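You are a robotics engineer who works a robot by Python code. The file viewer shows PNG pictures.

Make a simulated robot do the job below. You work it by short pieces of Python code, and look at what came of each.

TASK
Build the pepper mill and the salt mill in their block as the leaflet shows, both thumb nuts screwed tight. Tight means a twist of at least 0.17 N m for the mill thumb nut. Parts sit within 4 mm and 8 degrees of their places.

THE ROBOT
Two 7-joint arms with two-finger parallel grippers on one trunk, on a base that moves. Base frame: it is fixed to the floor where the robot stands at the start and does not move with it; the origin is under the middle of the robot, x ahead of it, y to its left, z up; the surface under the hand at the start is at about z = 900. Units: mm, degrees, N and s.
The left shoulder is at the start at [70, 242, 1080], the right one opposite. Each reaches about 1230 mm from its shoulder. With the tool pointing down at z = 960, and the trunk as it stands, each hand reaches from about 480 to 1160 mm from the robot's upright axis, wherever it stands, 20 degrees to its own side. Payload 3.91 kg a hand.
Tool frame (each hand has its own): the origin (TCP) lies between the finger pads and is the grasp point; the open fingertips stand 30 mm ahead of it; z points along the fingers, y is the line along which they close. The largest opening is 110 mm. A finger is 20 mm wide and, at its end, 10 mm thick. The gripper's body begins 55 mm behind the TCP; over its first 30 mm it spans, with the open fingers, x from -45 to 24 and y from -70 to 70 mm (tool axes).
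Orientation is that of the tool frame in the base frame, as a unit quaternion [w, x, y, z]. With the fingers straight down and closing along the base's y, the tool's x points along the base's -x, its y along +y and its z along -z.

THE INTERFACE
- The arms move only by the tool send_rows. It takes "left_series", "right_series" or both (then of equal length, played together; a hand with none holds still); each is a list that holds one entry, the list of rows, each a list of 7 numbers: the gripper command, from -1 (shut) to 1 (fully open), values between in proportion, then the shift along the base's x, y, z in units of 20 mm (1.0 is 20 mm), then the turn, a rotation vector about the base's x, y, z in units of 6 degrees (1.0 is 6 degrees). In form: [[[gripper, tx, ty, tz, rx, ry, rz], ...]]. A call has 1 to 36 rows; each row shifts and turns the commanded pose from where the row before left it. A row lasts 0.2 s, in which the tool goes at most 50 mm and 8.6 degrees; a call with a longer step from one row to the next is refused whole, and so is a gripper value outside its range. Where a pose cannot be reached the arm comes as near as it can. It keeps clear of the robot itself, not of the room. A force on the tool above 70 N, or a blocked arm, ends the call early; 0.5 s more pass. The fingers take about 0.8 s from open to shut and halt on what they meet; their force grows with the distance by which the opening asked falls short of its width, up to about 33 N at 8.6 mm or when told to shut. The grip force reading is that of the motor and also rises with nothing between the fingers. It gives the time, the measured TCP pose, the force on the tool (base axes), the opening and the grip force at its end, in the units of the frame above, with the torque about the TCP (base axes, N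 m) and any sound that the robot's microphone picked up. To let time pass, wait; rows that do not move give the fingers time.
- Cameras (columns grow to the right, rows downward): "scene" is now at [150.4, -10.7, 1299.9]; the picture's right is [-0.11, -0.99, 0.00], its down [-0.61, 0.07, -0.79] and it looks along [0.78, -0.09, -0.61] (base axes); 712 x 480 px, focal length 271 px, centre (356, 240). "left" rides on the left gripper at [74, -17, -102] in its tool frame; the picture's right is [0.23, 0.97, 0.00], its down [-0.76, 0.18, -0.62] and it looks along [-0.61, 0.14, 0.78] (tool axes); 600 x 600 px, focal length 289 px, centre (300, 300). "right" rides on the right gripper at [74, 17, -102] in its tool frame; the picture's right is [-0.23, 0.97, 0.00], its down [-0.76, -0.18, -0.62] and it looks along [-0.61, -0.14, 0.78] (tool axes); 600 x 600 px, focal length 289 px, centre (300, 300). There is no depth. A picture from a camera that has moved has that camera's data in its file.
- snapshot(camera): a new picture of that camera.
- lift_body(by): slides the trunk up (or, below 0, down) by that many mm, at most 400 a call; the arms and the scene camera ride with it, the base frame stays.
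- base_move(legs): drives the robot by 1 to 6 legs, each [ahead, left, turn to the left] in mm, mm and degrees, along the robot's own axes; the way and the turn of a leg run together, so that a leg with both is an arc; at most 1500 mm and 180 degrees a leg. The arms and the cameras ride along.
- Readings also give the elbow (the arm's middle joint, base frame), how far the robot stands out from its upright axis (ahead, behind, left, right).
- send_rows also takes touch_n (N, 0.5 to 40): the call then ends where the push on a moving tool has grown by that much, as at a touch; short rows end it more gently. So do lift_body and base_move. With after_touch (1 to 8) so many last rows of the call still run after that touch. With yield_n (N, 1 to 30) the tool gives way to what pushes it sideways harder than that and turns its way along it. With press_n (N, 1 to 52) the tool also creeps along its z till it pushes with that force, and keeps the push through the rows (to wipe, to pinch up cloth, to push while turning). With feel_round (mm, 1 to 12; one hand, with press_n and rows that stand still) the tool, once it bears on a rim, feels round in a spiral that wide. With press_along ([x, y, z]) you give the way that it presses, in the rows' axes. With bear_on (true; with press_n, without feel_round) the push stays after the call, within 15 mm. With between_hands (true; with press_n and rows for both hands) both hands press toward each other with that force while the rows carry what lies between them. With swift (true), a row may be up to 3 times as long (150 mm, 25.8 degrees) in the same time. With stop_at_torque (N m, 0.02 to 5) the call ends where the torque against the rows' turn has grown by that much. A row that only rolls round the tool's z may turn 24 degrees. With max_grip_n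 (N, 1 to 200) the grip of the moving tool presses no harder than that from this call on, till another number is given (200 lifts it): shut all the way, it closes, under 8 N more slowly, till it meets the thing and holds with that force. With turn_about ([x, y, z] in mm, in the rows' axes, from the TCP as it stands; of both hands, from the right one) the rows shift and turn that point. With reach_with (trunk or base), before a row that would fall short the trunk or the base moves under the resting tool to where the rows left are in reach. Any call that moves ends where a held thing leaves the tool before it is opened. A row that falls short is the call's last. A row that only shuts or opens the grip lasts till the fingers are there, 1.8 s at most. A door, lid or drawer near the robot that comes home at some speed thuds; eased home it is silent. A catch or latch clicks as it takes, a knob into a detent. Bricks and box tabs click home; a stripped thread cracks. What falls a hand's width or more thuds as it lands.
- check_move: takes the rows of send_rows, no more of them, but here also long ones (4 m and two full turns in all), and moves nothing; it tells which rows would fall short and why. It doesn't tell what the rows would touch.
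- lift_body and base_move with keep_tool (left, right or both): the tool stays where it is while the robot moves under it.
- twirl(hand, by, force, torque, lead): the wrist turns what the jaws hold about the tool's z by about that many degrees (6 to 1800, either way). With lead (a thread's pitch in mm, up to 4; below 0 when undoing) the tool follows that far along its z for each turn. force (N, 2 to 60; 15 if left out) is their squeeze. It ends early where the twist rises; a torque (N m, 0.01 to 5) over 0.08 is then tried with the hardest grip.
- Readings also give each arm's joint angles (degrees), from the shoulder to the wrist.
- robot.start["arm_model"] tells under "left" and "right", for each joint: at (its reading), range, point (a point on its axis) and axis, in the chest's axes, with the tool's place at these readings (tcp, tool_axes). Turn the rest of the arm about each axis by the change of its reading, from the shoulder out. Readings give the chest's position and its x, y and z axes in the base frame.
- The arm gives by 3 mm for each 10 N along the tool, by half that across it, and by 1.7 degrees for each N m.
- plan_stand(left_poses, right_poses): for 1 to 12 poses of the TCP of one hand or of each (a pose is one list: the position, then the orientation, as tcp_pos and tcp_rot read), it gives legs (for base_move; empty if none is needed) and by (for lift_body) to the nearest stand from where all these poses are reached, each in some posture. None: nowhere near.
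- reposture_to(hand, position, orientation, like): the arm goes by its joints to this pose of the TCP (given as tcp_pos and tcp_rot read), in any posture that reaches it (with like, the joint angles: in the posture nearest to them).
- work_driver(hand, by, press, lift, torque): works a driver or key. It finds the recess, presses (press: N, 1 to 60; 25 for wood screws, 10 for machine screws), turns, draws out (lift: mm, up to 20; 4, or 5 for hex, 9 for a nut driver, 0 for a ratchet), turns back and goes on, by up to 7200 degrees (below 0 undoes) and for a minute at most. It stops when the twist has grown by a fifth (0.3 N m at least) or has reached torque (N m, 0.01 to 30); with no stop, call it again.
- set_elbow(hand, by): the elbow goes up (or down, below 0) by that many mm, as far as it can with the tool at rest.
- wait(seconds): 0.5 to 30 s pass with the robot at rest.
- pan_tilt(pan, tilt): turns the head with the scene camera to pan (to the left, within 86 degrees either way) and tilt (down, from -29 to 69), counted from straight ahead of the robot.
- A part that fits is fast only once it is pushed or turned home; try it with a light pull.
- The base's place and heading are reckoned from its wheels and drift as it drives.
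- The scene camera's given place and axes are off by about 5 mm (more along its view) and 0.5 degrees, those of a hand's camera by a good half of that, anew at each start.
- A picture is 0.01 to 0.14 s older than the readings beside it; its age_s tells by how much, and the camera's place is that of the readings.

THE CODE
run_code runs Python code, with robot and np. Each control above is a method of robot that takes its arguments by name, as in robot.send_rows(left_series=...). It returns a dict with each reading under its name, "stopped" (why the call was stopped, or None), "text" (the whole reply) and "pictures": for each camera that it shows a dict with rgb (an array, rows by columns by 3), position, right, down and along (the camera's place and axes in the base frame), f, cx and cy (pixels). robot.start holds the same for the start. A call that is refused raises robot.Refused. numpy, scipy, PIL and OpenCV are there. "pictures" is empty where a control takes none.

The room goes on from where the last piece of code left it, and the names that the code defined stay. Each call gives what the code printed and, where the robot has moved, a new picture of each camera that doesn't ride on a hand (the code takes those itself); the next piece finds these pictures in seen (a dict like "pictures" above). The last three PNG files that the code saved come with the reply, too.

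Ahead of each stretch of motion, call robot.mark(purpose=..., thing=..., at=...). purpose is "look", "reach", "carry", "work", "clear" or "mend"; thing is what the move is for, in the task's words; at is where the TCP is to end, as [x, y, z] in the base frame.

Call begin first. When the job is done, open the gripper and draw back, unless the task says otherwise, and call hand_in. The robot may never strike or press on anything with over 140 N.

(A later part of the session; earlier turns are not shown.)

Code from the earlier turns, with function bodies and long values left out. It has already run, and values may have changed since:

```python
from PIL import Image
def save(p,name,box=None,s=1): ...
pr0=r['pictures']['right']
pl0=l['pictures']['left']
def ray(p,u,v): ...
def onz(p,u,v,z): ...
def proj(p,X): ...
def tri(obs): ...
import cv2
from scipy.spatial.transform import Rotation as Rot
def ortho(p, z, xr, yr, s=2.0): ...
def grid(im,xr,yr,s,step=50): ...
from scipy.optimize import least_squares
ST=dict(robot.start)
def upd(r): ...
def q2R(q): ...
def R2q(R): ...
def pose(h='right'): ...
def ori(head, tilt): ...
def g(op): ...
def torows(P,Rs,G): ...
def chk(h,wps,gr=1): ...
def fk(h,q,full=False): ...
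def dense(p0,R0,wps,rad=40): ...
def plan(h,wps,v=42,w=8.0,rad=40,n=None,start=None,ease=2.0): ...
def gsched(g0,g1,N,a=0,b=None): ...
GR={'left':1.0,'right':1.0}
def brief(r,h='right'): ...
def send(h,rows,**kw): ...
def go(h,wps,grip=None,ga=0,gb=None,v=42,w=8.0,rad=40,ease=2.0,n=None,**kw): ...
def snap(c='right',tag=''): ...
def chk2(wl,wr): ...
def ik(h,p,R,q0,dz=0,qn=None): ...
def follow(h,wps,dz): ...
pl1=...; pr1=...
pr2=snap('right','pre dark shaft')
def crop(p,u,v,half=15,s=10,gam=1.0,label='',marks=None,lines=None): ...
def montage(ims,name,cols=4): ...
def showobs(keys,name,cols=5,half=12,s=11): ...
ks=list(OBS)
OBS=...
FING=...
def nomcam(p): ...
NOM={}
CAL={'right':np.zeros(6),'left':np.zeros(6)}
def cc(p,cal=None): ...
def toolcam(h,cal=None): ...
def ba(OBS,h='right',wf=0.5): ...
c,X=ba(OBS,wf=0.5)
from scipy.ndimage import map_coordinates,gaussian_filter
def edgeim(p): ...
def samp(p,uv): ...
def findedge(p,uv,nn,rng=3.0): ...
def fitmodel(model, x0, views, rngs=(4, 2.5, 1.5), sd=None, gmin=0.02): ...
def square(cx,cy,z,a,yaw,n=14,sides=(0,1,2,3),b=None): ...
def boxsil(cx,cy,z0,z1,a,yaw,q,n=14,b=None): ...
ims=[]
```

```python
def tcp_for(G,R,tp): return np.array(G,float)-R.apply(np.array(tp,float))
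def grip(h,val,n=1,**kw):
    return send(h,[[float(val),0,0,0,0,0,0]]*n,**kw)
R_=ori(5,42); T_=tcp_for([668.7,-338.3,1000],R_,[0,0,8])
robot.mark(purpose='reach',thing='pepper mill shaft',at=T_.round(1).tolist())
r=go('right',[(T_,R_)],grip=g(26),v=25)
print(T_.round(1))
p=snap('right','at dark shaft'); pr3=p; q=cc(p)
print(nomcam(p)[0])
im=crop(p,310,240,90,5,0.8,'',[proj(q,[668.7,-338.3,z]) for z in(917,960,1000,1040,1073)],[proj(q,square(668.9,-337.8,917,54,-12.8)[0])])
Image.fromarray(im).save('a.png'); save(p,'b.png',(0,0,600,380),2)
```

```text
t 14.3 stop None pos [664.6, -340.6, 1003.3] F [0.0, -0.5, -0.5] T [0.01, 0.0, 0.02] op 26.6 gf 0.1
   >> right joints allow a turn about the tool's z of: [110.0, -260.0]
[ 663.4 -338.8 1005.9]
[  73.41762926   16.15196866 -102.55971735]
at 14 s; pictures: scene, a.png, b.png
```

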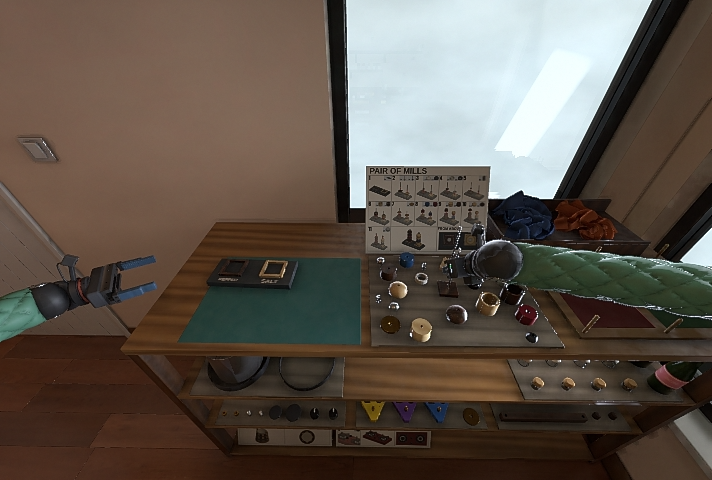

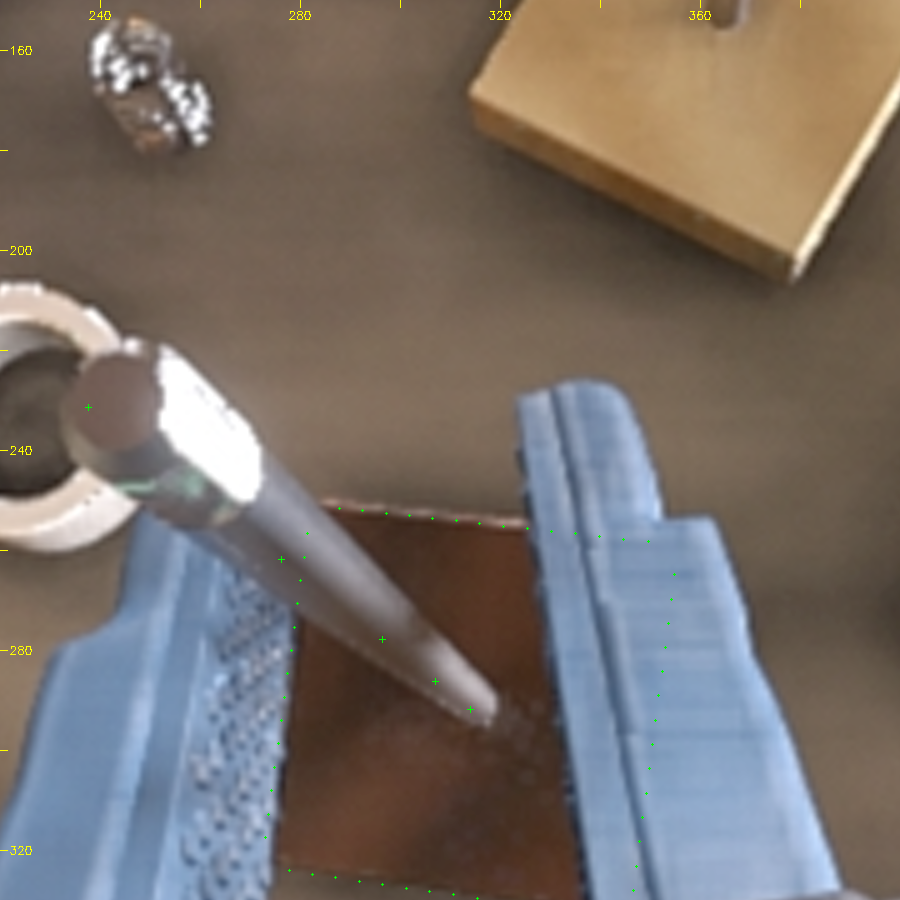

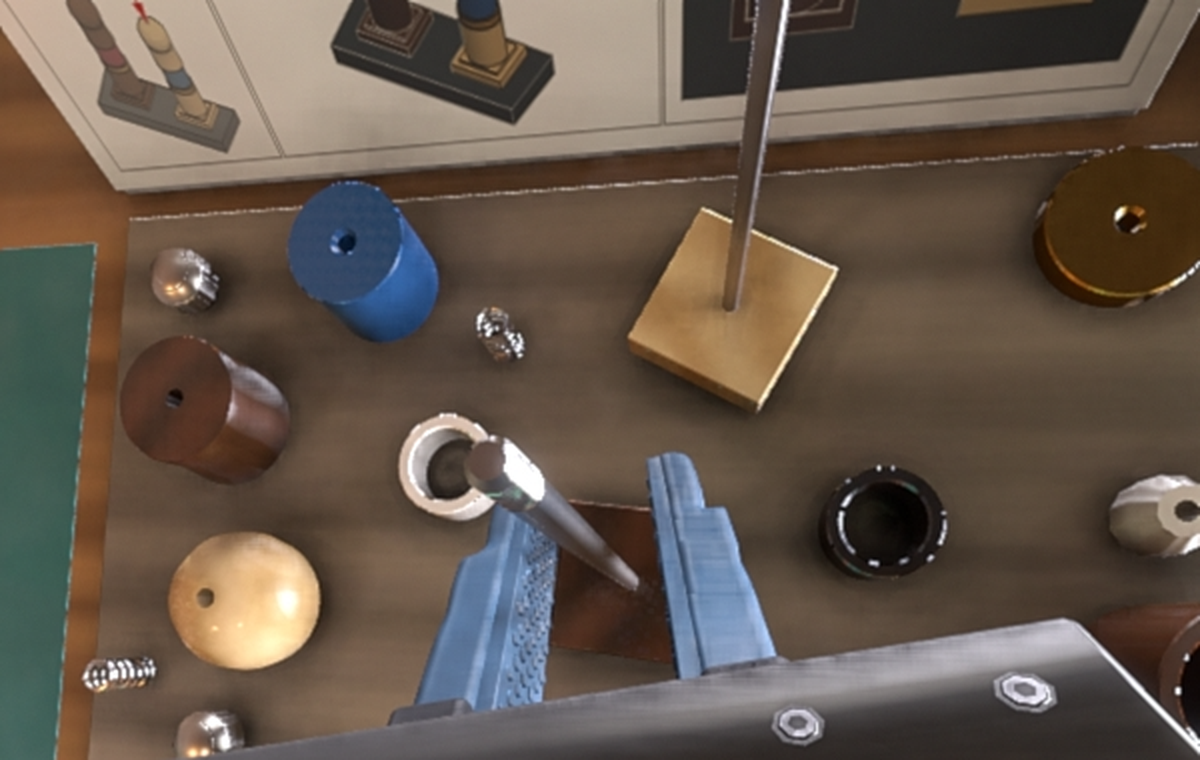

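```python
print(ST['right_joint angles'],ST['chest axes'],ST['chest position'],ST['right_tcp_rot'],R2q(R_))
r=grip('right',-1,max_grip_n=28)
print(ST['right_joint angles'],ST['chest axes'],ST['chest position'],ST['right_tcp_rot'])
p=snap('right','dark shaft held'); pr4=p; q=cc(p); print(nomcam(p)[0],p['position'],pr3['position'])
im=crop(p,310,260,90,5,0.8,'',[proj(q,[668.7,-339.4,z]) for z in(917,960,1000,1040,1073)],[proj(q,square(668.9,-339.4,917,54,-12.8)[0])])
Image.fromarray(im).save('a.png')
# block pockets from the left camera's two views
ims=[]
for p in(pl0,pl1):
    q=cc(p); uv=proj(q,[817,248,925]); ims.append(crop(p,*uv,95,4,0.6,'',[],[proj(q,square(828,313,925,54,-9.5)[0]),proj(q,square(807,184,925,54,-9.5)[0])]))
montage(ims,'b.png',2)
```

```text
[66.6, 73.9, -84.5, 131.4, -145.1, 59.9, 67.0] [[1.0, -0.0001, -0.0066], [0.0001, 1.0, -0.0011], [0.0066, 0.0011, 1.0]] [8.0, 1.1, 1301.3] [-0.014, 0.933, 0.041, 0.358] [-0.015631790410537638, 0.9326918647956617, 0.04072220626007703, 0.3580268626651692]
t 15.5 stop None pos [664.5, -340.4, 1003.1] F [-0.2, -0.5, 0.4] T [-0.02, 0.04, 0.0] op 5.1 gf 32.9
   >> right joints allow a turn about the tool's z of: [110.0, -260.0]
[66.5, 74.0, -84.4, 131.4, -145.2, 59.6, 67.1] [[1.0, 0.0, -0.0064], [0.0, 1.0, -0.0011], [0.0064, 0.0011, 1.0]] [7.8, 1.1, 1301.3] [-0.015, 0.933, 0.039, 0.358]
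[  72.00823002   17.76506334 -103.09445831] [ 650.6 -359.4 1127.9] [ 652.  -357.5 1128.7]
at 15 s; pictures: scene, a.png, b.png
```

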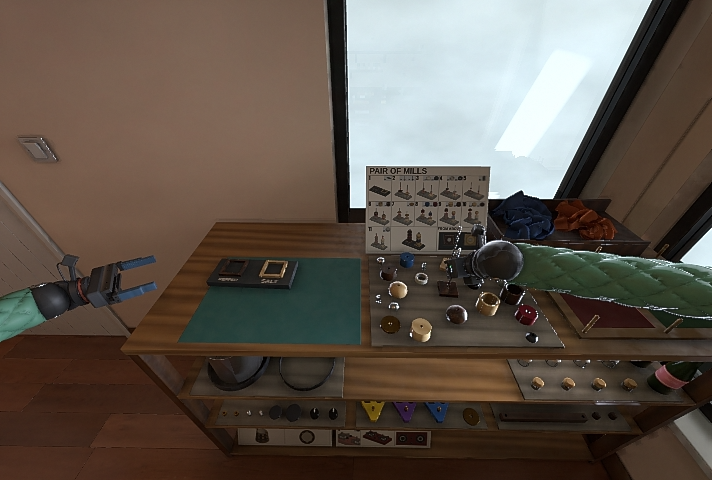

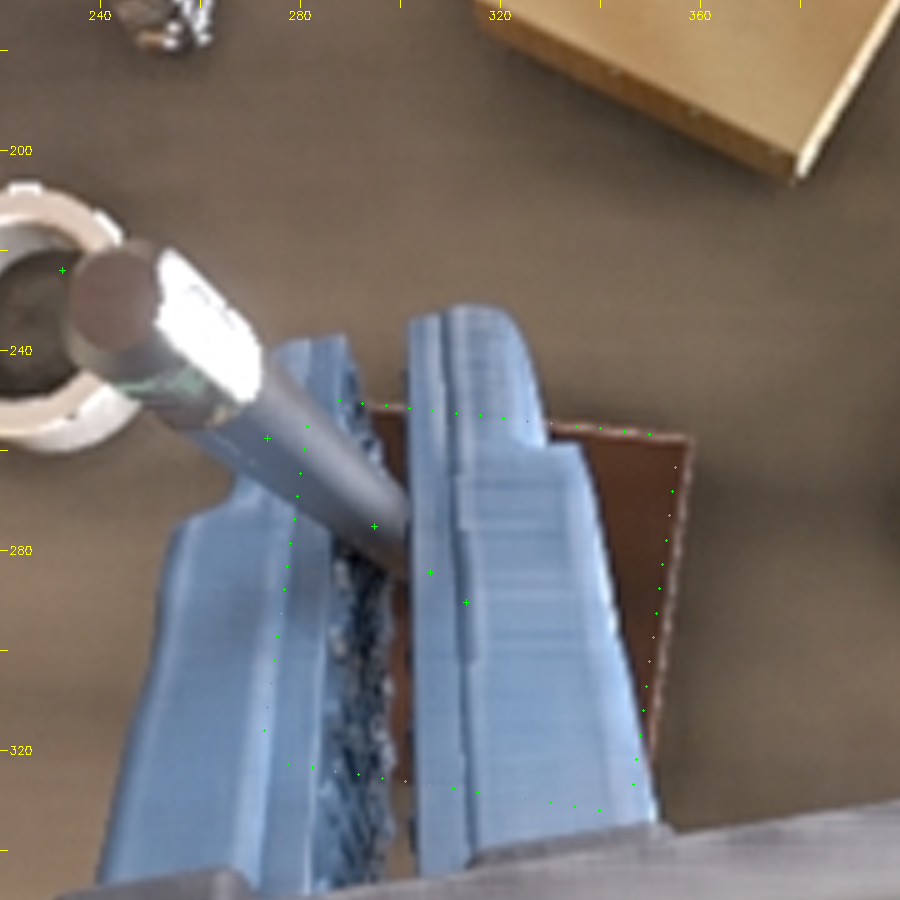

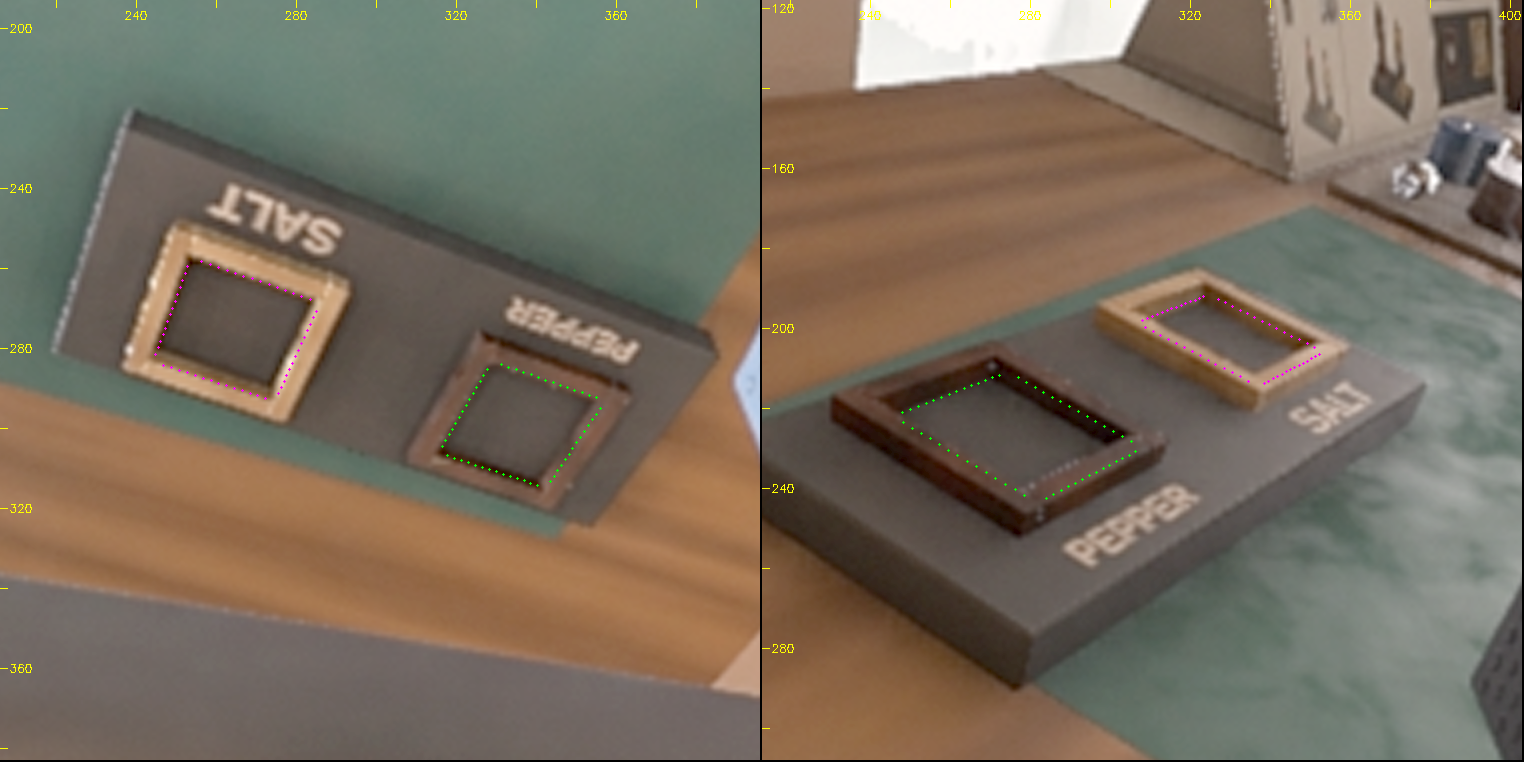

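```python
NOM['right']=(np.array([73.0,17.0,-102.2]),Rot.concatenate([Rot.from_matrix(nomcam(p)[1]) for p in(pr0,pr1,pr2,pr3,pr4)]).mean().as_matrix())
NOM['left']=(np.array([73.5,-17.0,-102.0]),NOM['left'][1])
for p in(pr0,pr1,pr2,pr3,pr4): print(Rot.from_matrix(NOM['right'][1].T@nomcam(p)[1]).as_rotvec(degrees=True).round(2))
def cc(p,cal=None):
    h=p.get('cam','scene')
    if h=='scene': return p
    c=CAL[h] if cal is None else cal
    if 'tcp' in p:
        if '_C' not in p:
            R=q2R(p['q']); C0=Rot.from_matrix(np.c_[p['right'],p['down'],p['along']])
            Rm=Rot.concatenate([R,C0*Rot.from_matrix(NOM[h][1]).inv()]).mean(); p['_R']=Rm
            p['_C']=Rm.as_matrix()@NOM[h][1]; p['_t']=p['tcp']+Rm.apply(NOM[h][0])
        C=p['_C'];t=p['_t']
    else: C=np.c_[p['right'],p['down'],p['along']]; t=np.array(p['position'])
    C2=C@Rot.from_rotvec(c[3:],degrees=True).as_matrix()
    q=dict(f=p['f'],cx=p['cx'],cy=p['cy']); q['position']=t+C@c[:3]; q['right'],q['down'],q['along']=C2.T
    return q
new={'blue':(171.6,121),'dup':(87.2,199),'lhead':(102.7,299),'wcone':(593,255.3),'plate':(565,110),'dtip':(243.5,230),'lf2':(419,134),'lf3':(351,104.2),'lf4':(314.2,168.6),'fa1':(341,49.5)}
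ims=[crop(pr3,u,v,12,11,0.75,k,[(u,v)]) for k,(u,v) in new.items()]
montage(ims,'a.png',5)
```

```text
[ 0.   -0.09  0.04]
[-0.    0.04 -0.06]
[ 0.05 -0.1   0.06]
[-0.08  0.05  0.1 ]
[ 0.03  0.1  -0.14]
at 15 s; pictures: a.png
```

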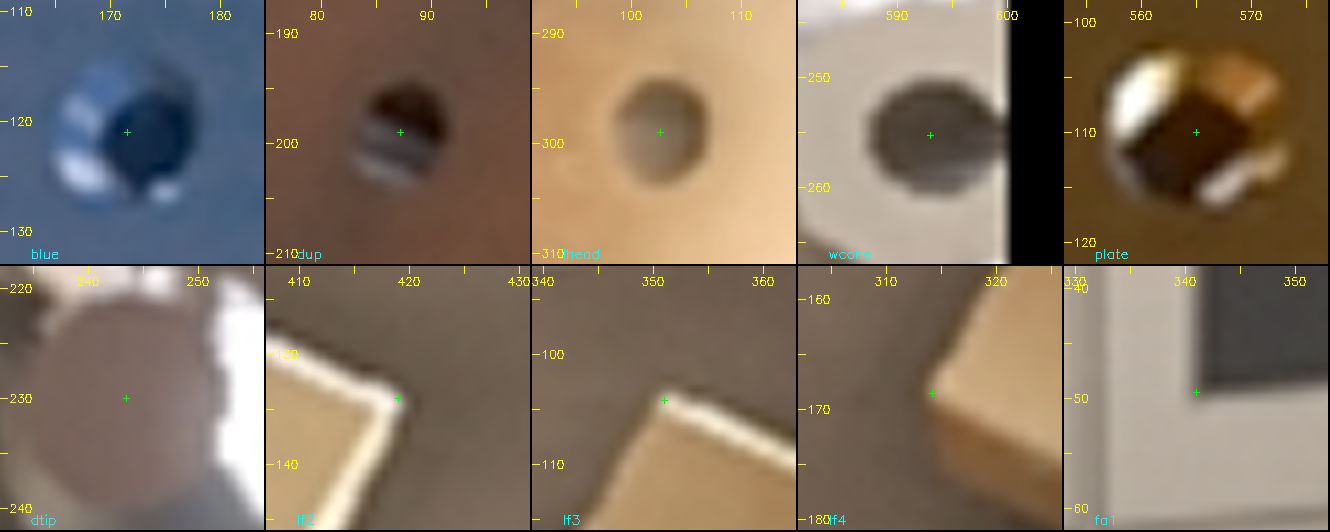

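```python
new={'blue':(171.2,120.3),'dup':(87.1,199.4),'lhead':(102.6,298.9),'wcone':(593.5,255.4),'plate':(565,109.7),'dtip':(243.5,230.5),'lf2':(419.3,134),'lf3':(350.7,103.8),'lf4':(313.8,168.6),'fa1':(341.1,50.2)}
for k,(u,v) in new.items(): OBS[k].append((pr3,u,v))
c,X=ba(OBS,wf=0.001)
c,X=ba(OBS,wf=0.5); CAL['right']=c.copy()
# block from the left camera
L=lambda x,y:(221+x/4-0,0)
def lp(p,x,y,col): 
    uv=proj(cc0[col],[817,248,925]); return (p,int(round(uv[0]))-95+(x-762*col)/4,int(round(uv[1]))-95+y/4)
cc0=[dict(pl0),dict(pl1)]
OL={'bFL_top':[lp(pl0,716,354,0),lp(pl1,1033,636,1)],
'bFR_top':[lp(pl0,125,125,0),lp(pl1,1424,382,1)],
'sBR':[lp(pl0,124,367,0),lp(pl1,1197,268,1)],
'sBL':[lp(pl0,286,422,0),lp(pl1,1096,309,1)],
'pBL':[lp(pl0,552,510,0),lp(pl1,832,399,1)],
'pBR':[lp(pl0,408,460,0),lp(pl1,993,341,1)]}
for k in OL: print(k,*tri([(cc(p),u,v) for p,u,v in OL[k]]))
```

```text
cal [-1.33  0.61  3.86  0.04  0.46  0.23] sd [0.48 0.39 0.82 0.04 0.06 0.09]
blue [ 804.  -246.6  934. ] [[0.1, 0.3], [0.4, 0.0], [0.1, -0.5], [-0.2, 0.8]]
dup [ 756.1 -173.8  933.2] [[0.1, -0.2], [0.8, 0.1], [-0.1, -0.2]]
lhead [ 678.2 -186.7  937.4] [[0.1, 0.0], [0.7, 0.1], [-0.1, -0.1]]
wcone [ 674.1 -515.5  921.2] [[-0.1, 0.1], [0.0, -0.2], [-0.1, 0.2]]
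plate [ 773.2 -515.8  916.2] [[-0.1, 0.1], [-0.1, -0.3], [0.0, 0.2]]
dtip [ 669.6 -339.3 1071.5] [[0.2, -0.1], [2.7, -0.1], [-0.1, 0.0]]
trayBR [ 794.1 -602.1  906.5] [[-0.8, 0.2], [-0.2, 0.0]]
lf2 [ 769.5 -420.9  922.8] [[-0.4, -0.0], [0.0, -0.3], [-0.1, 0.1]]
lf3 [ 804.7 -378.2  916.2] [[-0.1, 0.1], [-0.4, -0.0], [0.2, 0.2], [-0.1, -0.1]]
lf4 [ 763.1 -346.4  911.7] [[0.0, -0.1], [0.5, 0.1], [-0.2, -0.1]]
fa1 [ 850.5 -375.2  912.8] [[-0.0, -0.0], [0.5, -0.1], [0.2, 0.1], [-0.6, -0.1]]
fa2 [ 877.9 -378.5  970. ] [[0.0, -0.0], [-0.2, 0.0], [0.1, -0.0]]
fing [[0.8, -0.2], [0.8, 1.1], [0.5, -0.3], [0.4, -1.1]]
cal [-0.96  0.43  4.02  0.02  0.43  0.16] sd [0.23 0.21 0.36 0.03 0.05 0.08]
blue [ 804.2 -246.6  933.4] [[0.1, 0.4], [0.3, 0.0], [0.2, -0.5], [-0.2, 0.9]]
dup [ 756.1 -173.7  932.9] [[0.1, -0.2], [0.8, 0.1], [-0.1, -0.2]]
lhead [ 678.2 -186.7  937. ] [[0.1, -0.0], [0.7, 0.1], [-0.1, -0.1]]
wcone [ 674.4 -515.5  921.2] [[-0.1, 0.1], [0.0, -0.3], [-0.1, 0.2]]
plate [ 773.3 -515.8  916.2] [[-0.1, 0.1], [-0.1, -0.3], [0.0, 0.2]]
dtip [ 669.9 -339.4 1070.6] [[0.1, -0.0], [2.7, 0.1], [-0.1, -0.0]]
trayBR [ 795.3 -603.   904.9] [[-0.6, 0.2], [-0.2, 0.0]]
lf2 [ 769.5 -420.9  923. ] [[-0.5, -0.1], [0.1, -0.3], [-0.2, 0.1]]
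lf3 [ 805.2 -378.3  915.6] [[-0.2, 0.1], [-0.5, -0.0], [0.3, 0.1], [-0.1, -0.0]]
lf4 [ 763.6 -346.5  910.7] [[0.0, -0.1], [0.6, 0.1], [-0.2, -0.1]]
fa1 [ 850.9 -375.2  912.4] [[-0.0, -0.0], [0.4, -0.1], [0.3, 0.1], [-0.7, -0.1]]
fa2 [ 878.6 -378.5  969.3] [[0.0, -0.0], [-0.3, 0.0], [0.2, -0.0]]
fing [[0.1, -0.1], [0.1, 1.2], [0.1, -0.0], [0.0, -0.7]]
bFL_top [779.98186418 386.01939904 916.8758148 ] [array([-0.4,  1.4]), array([1.5, 1.9])]
bFR_top [734.72455815 131.09851734 917.63873576] [array([-0.7,  2.6]), array([1.5, 1.9])]
sBR [836.72768291 142.65915291 928.49242493] [array([-0.3,  2.3]), array([1.3, 2.1])]
sBL [849.35381434 213.83704244 927.12141511] [array([-0.2,  1.3]), array([0.9, 1.4])]
pBL [872.2125135  342.93597396 927.1067835 ] [array([-0.1,  1.1]), array([1.1, 1.5])]
pBR [859.4716573  270.92484897 927.05736288] [array([-0.2,  1.8]), array([1.4, 2.1])]
at 15 s; pictures: none, as the robot has not moved
```

```python
def intool(X,h='right'):
    p,R=pose(h); return R.inv().apply(np.array(X,float)-p)
def inworld(x,h='right'):
    p,R=pose(h); return p+R.apply(np.array(x,float))
FOOT=intool([669.9,-339.9,905]); print(FOOT)
p0,R0=pose(); R_=Rot.from_euler('z',3.2,degrees=True)*R0
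T_=tcp_for([829.5,313,938],R_,FOOT)
robot.mark(purpose='carry',thing='pepper mill shaft',at=tcp_for([829.5,313,917],R_,FOOT).round(1).tolist())
wps=[(p0+[0,0,85],R0,35),(T_+[0,0,55],R_,45),(T_,R_)]
P,Q=plan('right',wps); t=robot.check_move(right_series=[torows(P,Q,[-1]*len(P))])['text']; print(len(P),t)
if 'short' not in t:
    r=go('right',wps,v=42,ease=3); print(T_.round(1),ST['right_joint angles'],ST['right_tcp_rot'],R2q(R_),ST['left_tcp_pos'])
    pr5=snap('right','over pepper'); pl2=snap('left','over pepper')
    F=inworld(FOOT)
    ims=[]
    for p,hf,s in((pr5,100,4),(pl2,50,8)):
        q=cc(p); ims.append(crop(p,*proj(q,F),hf,s,0.6,'',[],[proj(q,square(829.5,313,927,55,-9.6)[0]),proj(q,square(*F,54,-9.6)[0]),proj(q,square(*(F+[0,0,12]),54,-9.6)[0])]))
    montage(ims,'a.png',2); save(pl2,'b.png',(100,0,500,300),3)
```

```text
[-6.15911753e+01 -4.09869462e-02  7.65476678e+01]
22 every row is in reach
t 20.9 stop None pos [823.8, 312.5, 1036.5] F [0.3, 0.4, -1.1] T [-0.01, 0.01, 0.01] op 5.1 gf 32.7
   >> right joints allow a turn about the tool's z of: [110.0, -280.0]
[ 824.1  312.2 1036.1] [77.0, -0.1, -86.7, 84.4, -145.1, 81.8, 78.4] [-0.024, 0.93, 0.067, 0.36] [-0.024985114355436794, 0.9313615053326314, 0.06502271267818632, 0.3573703083373754] [728.4, 506.4, 1014.0]
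at 21 s; pictures: scene, a.png, b.png
```

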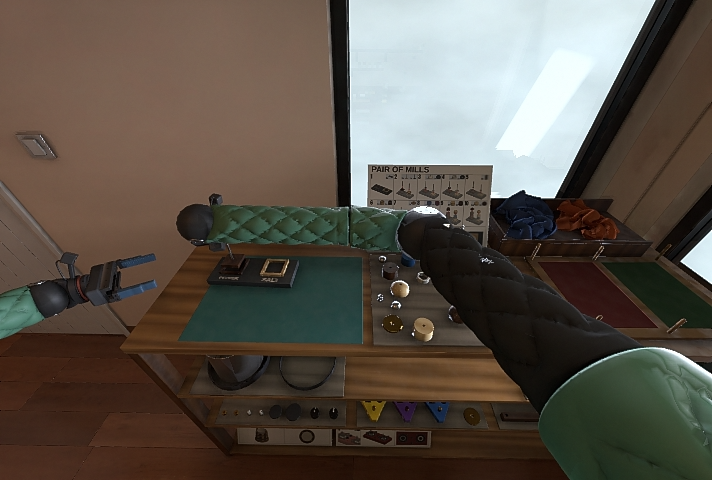

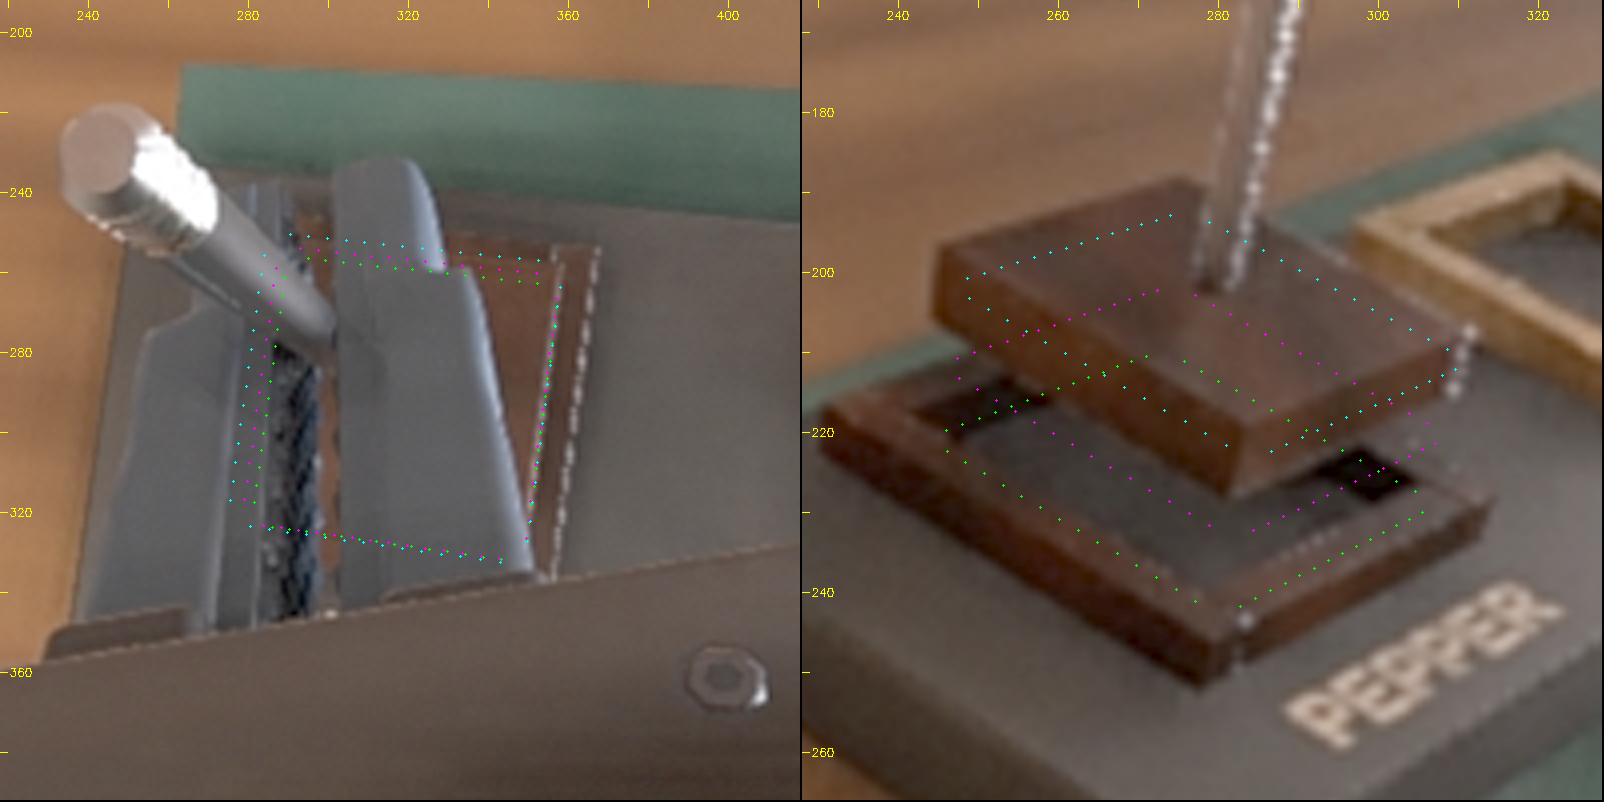

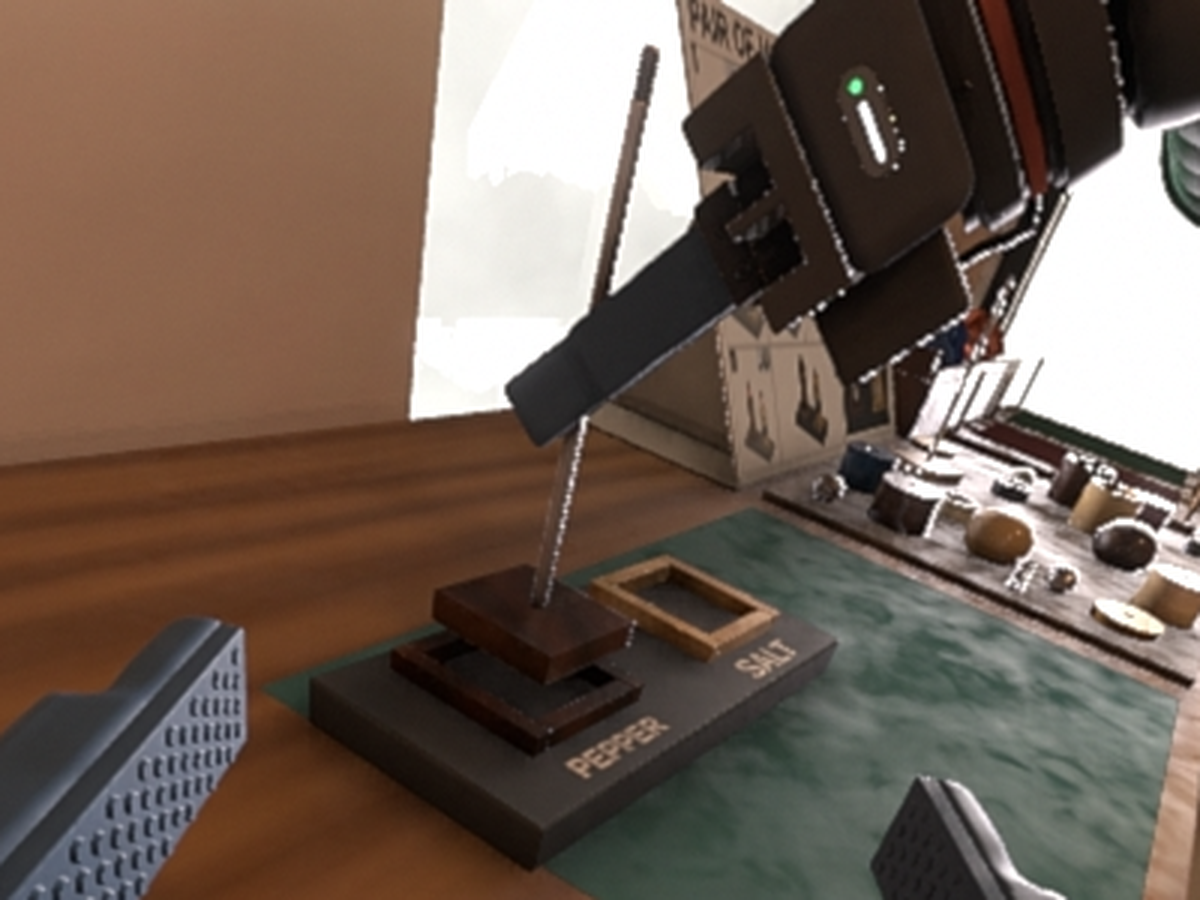

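```python
Image.fromarray(crop(pr5,400,290,170,3.5 if False else 4,0.7)[280:1100]).save('a.png')
Image.fromarray(crop(pl2,295,225,85,8,0.6)[250:1300]).save('b.png')
Image.fromarray(crop(pl0,305,280,92,8,0.6)[250:1250]).save('c.png')
print(pl0['rgb'].shape)
```

```text
(600, 600, 3)
at 21 s; pictures: a.png, b.png, c.png
```

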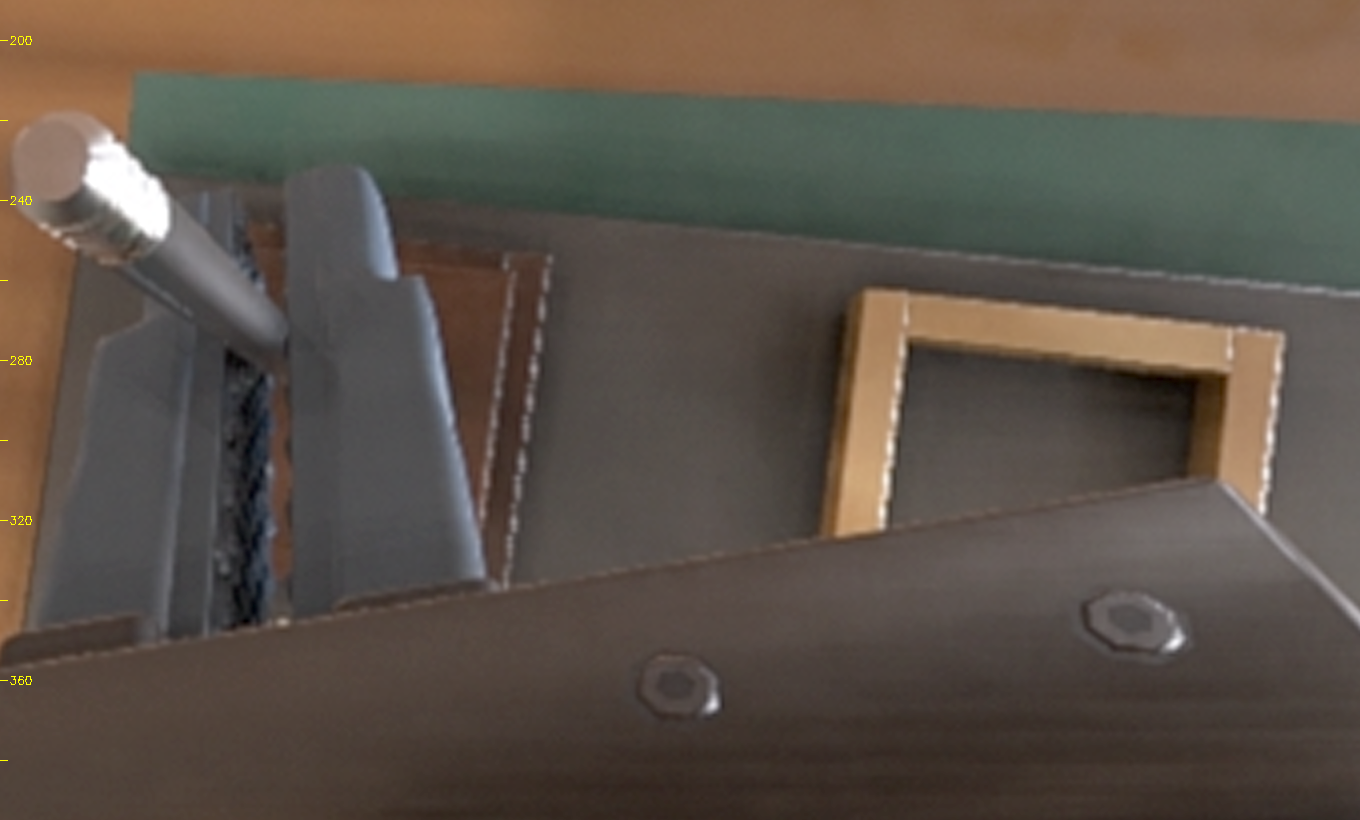

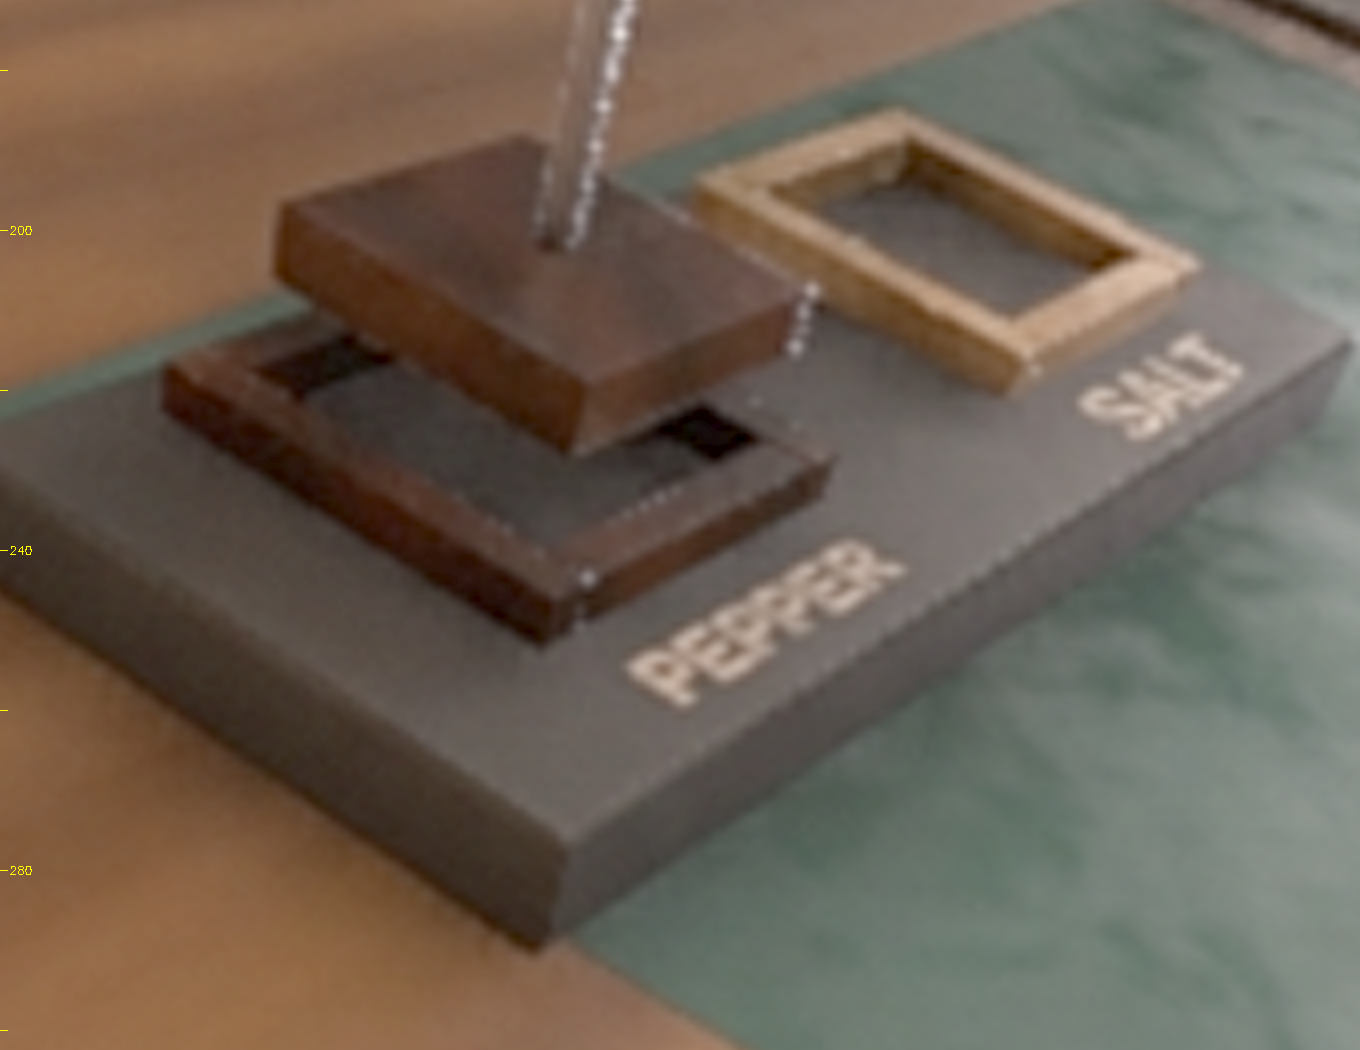

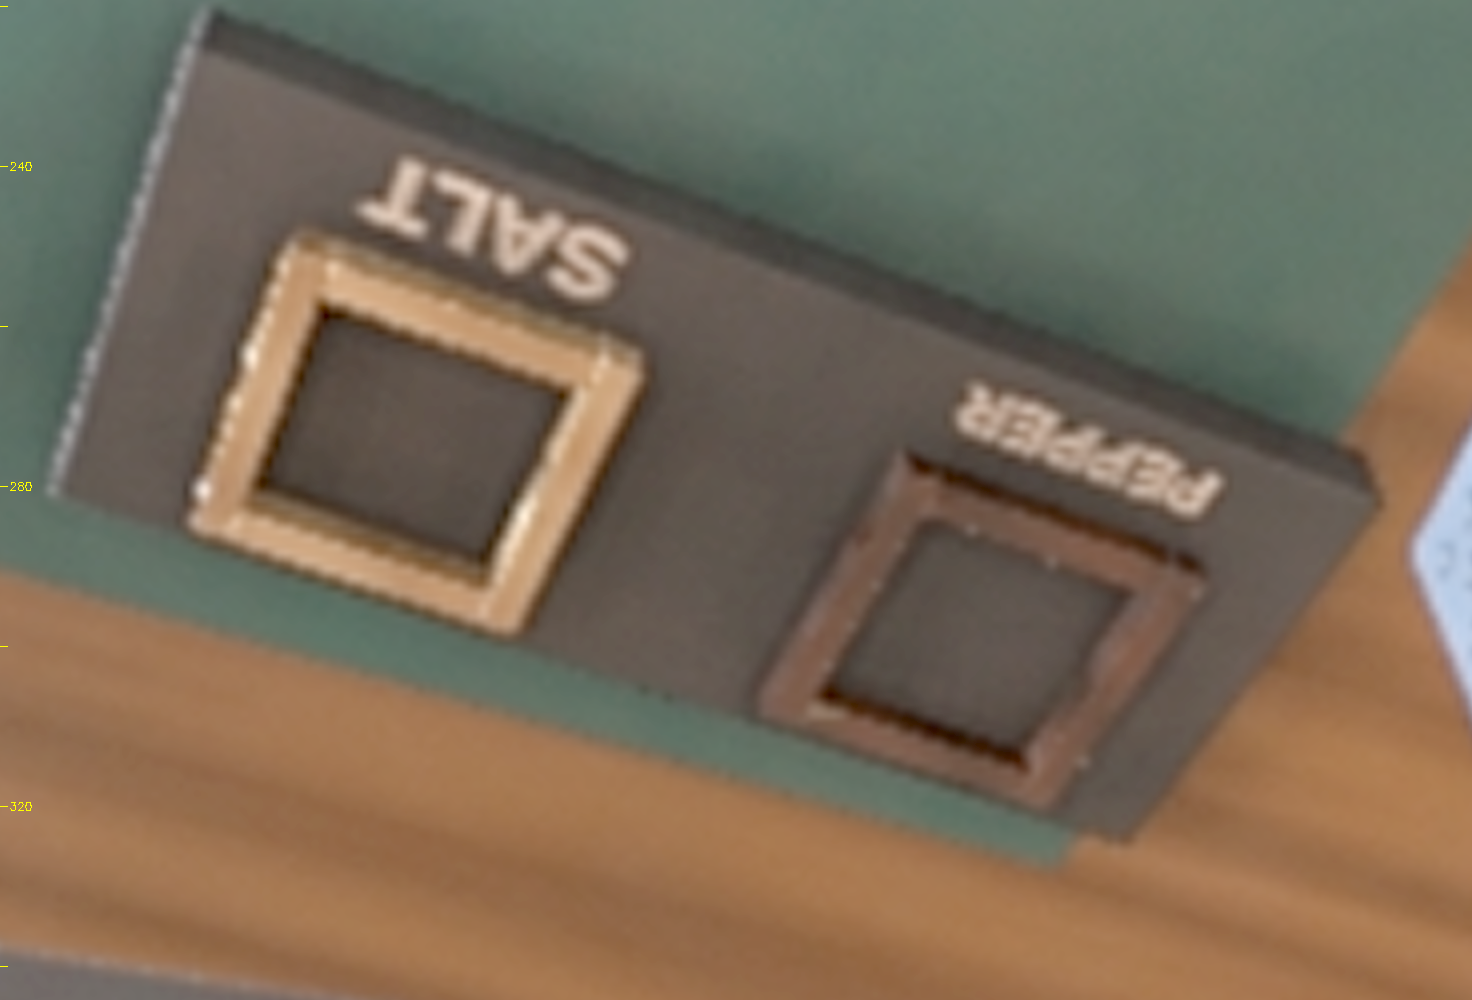

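```python
SG={'BL':(1,1),'BR':(1,-1),'FL':(-1,1),'FR':(-1,-1)}
names=['cx','cy','psi','D','Wo','Wi','zt','zr','xf','xb','Lh','zb','fx','fy','fz','th','a','fyaw']
x0=np.array([818,248,-9.6,130,72,56,917,926,-62,42,128,901,829.5,313,938.5,12,54,-9.6])
def bpt(x,key):
    m=dict(zip(names,x)); w,k,cn=key; sx,sy=SG[cn]
    if w=='f':
        R=Rot.from_euler('z',m['fyaw'],degrees=True); return np.array([m['fx'],m['fy'],m['fz']+(m['th'] if k=='t' else 0)])+R.apply([sx*m['a']/2,sy*m['a']/2,0])
    R=Rot.from_euler('z',m['psi'],degrees=True)
    if w=='b': l=[m['xb'] if sx>0 else m['xf'],sy*m['Lh'],m['zt'] if k=='t' else m['zb']]
    else:
        W=m['Wi'] if k=='i' else m['Wo']; l=[sx*W/2,sy*W/2+(m['D']/2 if w=='p' else -m['D']/2),m['zt'] if k=='b' else m['zr']]
    return np.array([m['cx'],m['cy'],0])+R.apply(l)
A5={('s','o','BL'):(865,288),('s','o','BR'):(1284,333),('s','i','BL'):(909,338),('s','i','BR'):(1227,374),('p','o','BR'):(552,255),('f','t','BR'):(513,269)}
A5={k:(230+x/4,190+y/4) for k,(x,y) in A5.items()}
A2={('s','o','BL'):(695,183),('s','o','BR'):(897,108),('s','o','FR'):(1200,262),('s','o','FL'):(1017,362),('s','i','BL'):(765,192),('s','i','BR'):(905,138),('s','i','FR'):(1135,257),('s','i','FL'):(1005,322),
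('p','o','BL'):(163,368),('p','o','FL'):(550,603),('p','o','FR'):(832,458),('p','b','BL'):(160,406),('p','b','FL'):(543,648),('p','b','FR'):(822,495),('p','i','BL'):(250,373),('p','i','FR'):(760,438),('p','i','FL'):(548,553),
('b','t','FL'):(568,848),('b','b','FL'):(540,952),('b','t','FR'):(1355,338),
('f','t','BL'):(281,206),('f','t','BR'):(520,134),('f','t','FR'):(812,291),('f','t','FL'):(583,378),('f','b','BL'):(273,272),('f','b','FL'):(572,456),('f','b','FR'):(795,352)}
A2={k:(210+x/8,171.25+y/8) for k,(x,y) in A2.items()}
A0={('s','o','FR'):(290,248),('s','o','FL'):(645,372),('s','o','BL'):(515,636),('s','o','BR'):(187,523),('s','i','FR'):(322,303),('s','i','FL'):(572,390),('s','i','BL'):(480,592),('s','i','BR'):(240,510),
('p','o','FR'):(903,472),('p','o','FL'):(1208,580),('p','o','BL'):(1047,812),('p','o','BR'):(757,712),('b','t','FR'):(197,50),('b','t','FL'):(1383,500),('b','t','BL'):(1128,843),('b','t','BR'):(45,492),('b','b','FR'):(210,5),('b','b','FL'):(1362,450)}
A0={k:(213+x/8,219.25+y/8) for k,(x,y) in A0.items()}
F=inworld(FOOT); n=len(names)
def f(y,show=False):
    x=y[:n]; c2=y[n:n+6]; c0=c2+y[n+6:]; res=[]
    for A,q in((A5,cc(pr5)),(A2,cc(pl2,c2)),(A0,cc(pl0,c0))):
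        for k,uv in A.items():
            e=proj(q,bpt(x,k))-uv; res+=list(e/0.4)
            if show and np.abs(e).max()>0.7: print(k,e.round(1))
    return np.r_[res,c2[:3]/3.5,c2[3:]/0.4,y[n+6:n+9]/1,y[n+9:]/0.15,(x[12:14]-F[:2])/1.0,(x[14]-F[2])/1.0]
s=least_squares(f,np.r_[x0,np.zeros(12)],loss='soft_l1'); cov=np.linalg.inv(s.jac.T@s.jac); f(s.x,True)
BM=dict(zip(names,s.x[:n])); print({k:(round(v,1),round(e,1)) for (k,v),e in zip(BM.items(),np.sqrt(np.diag(cov)))}); print(s.x[n:].round(2))
CAL['left']=s.x[n:n+6].copy()
ey=np.array([-np.sin(np.radians(BM['psi'])),np.cos(np.radians(BM['psi']))])
PEP=np.array([BM['cx'],BM['cy']])+ey*BM['D']/2; SAL=np.array([BM['cx'],BM['cy']])-ey*BM['D']/2
print(PEP.round(1),SAL.round(1),F.round(1),'foot-pocket',(np.array([BM['fx'],BM['fy']])-PEP).round(1))
```

```text
('s', 'i', 'BL') [-1.   0.1]
('p', 'o', 'BL') [-0.1 -0.9]
('p', 'o', 'FR') [ 0.7 -0.6]
('p', 'i', 'FL') [-0.8 -0.2]
('b', 't', 'FL') [ 0.3 -1.2]
('s', 'o', 'FL') [-0.9  0.1]
('s', 'i', 'FL') [1.1 0.3]
('s', 'i', 'BL') [ 0.9 -0.2]
('b', 't', 'BR') [ 1.1 -0. ]
{'cx': (np.float64(819.3), np.float64(0.2)), 'cy': (np.float64(250.4), np.float64(0.4)), 'psi': (np.float64(-9.9), np.float64(0.1)), 'D': (np.float64(130.6), np.float64(0.8)), 'Wo': (np.float64(71.6), np.float64(0.5)), 'Wi': (np.float64(54.1), np.float64(0.4)), 'zt': (np.float64(918.0), np.float64(1.5)), 'zr': (np.float64(925.9), np.float64(1.4)), 'xf': (np.float64(-63.5), np.float64(0.6)), 'xb': (np.float64(44.3), np.float64(0.8)), 'Lh': (np.float64(129.5), np.float64(0.8)), 'zb': (np.float64(898.9), np.float64(1.7)), 'fx': (np.float64(830.0), np.float64(0.4)), 'fy': (np.float64(313.4), np.float64(0.4)), 'fz': (np.float64(940.7), np.float64(1.3)), 'th': (np.float64(10.3), np.float64(0.5)), 'a': (np.float64(54.0),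 np.float64(0.5)), 'fyaw': (np.float64(-9.7), np.float64(0.5))}
[ 0.19  1.28  1.7  -0.39  0.11 -0.23  0.19 -0.89  0.84  0.21  0.05  0.1 ]
[830.5 314.7] [808.  186.1] [829.8 313.  938.4] foot-pocket [-0.6 -1.3]
at 21 s; pictures: none, as the robot has not moved
```

```python
def lin(h,steps,grip=None,**kw):
    rows=[]
    for d,nr in steps:
        for i in range(nr): rows.append([float(GR[h] if grip is None else grip)]+[float(a)/20/nr for a in d]+[0,0,0])
    return send(h,rows,**kw)
z0=pose()[0][2]
r=lin('right',[((0.6,1.3,-8),2),((0,0,-18),6)],touch_n=3)
print('went down',z0-pose()[0][2])
pr6=snap('right','pepper foot down'); pl3=snap('left','pepper foot down')
montage([crop(pr6,310,270,80,5,0.7),crop(pl3,275,215,50,8,0.6)],'a.png',2)
```

```text
t 23.2 stop stopped in row 8 (right hand): the force on the tool changed by as much as was asked; the commanded pose now lies on the row's line, as far along as the tool got pos [825.0, 314.7, 1015.0] F [-0.2, -0.9, -1.2] T [-0.03, 0.02, -0.03] op 5.1 gf 32.9
   >> right joints allow a turn about the tool's z of: [110.0, -280.0] | stopped in row 8 (right hand): the force on the tool changed by as much as was asked; the commanded pose now lies on the row's line, as far along as the tool got
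went down 21.5
at 23 s; pictures: scene, a.png
```

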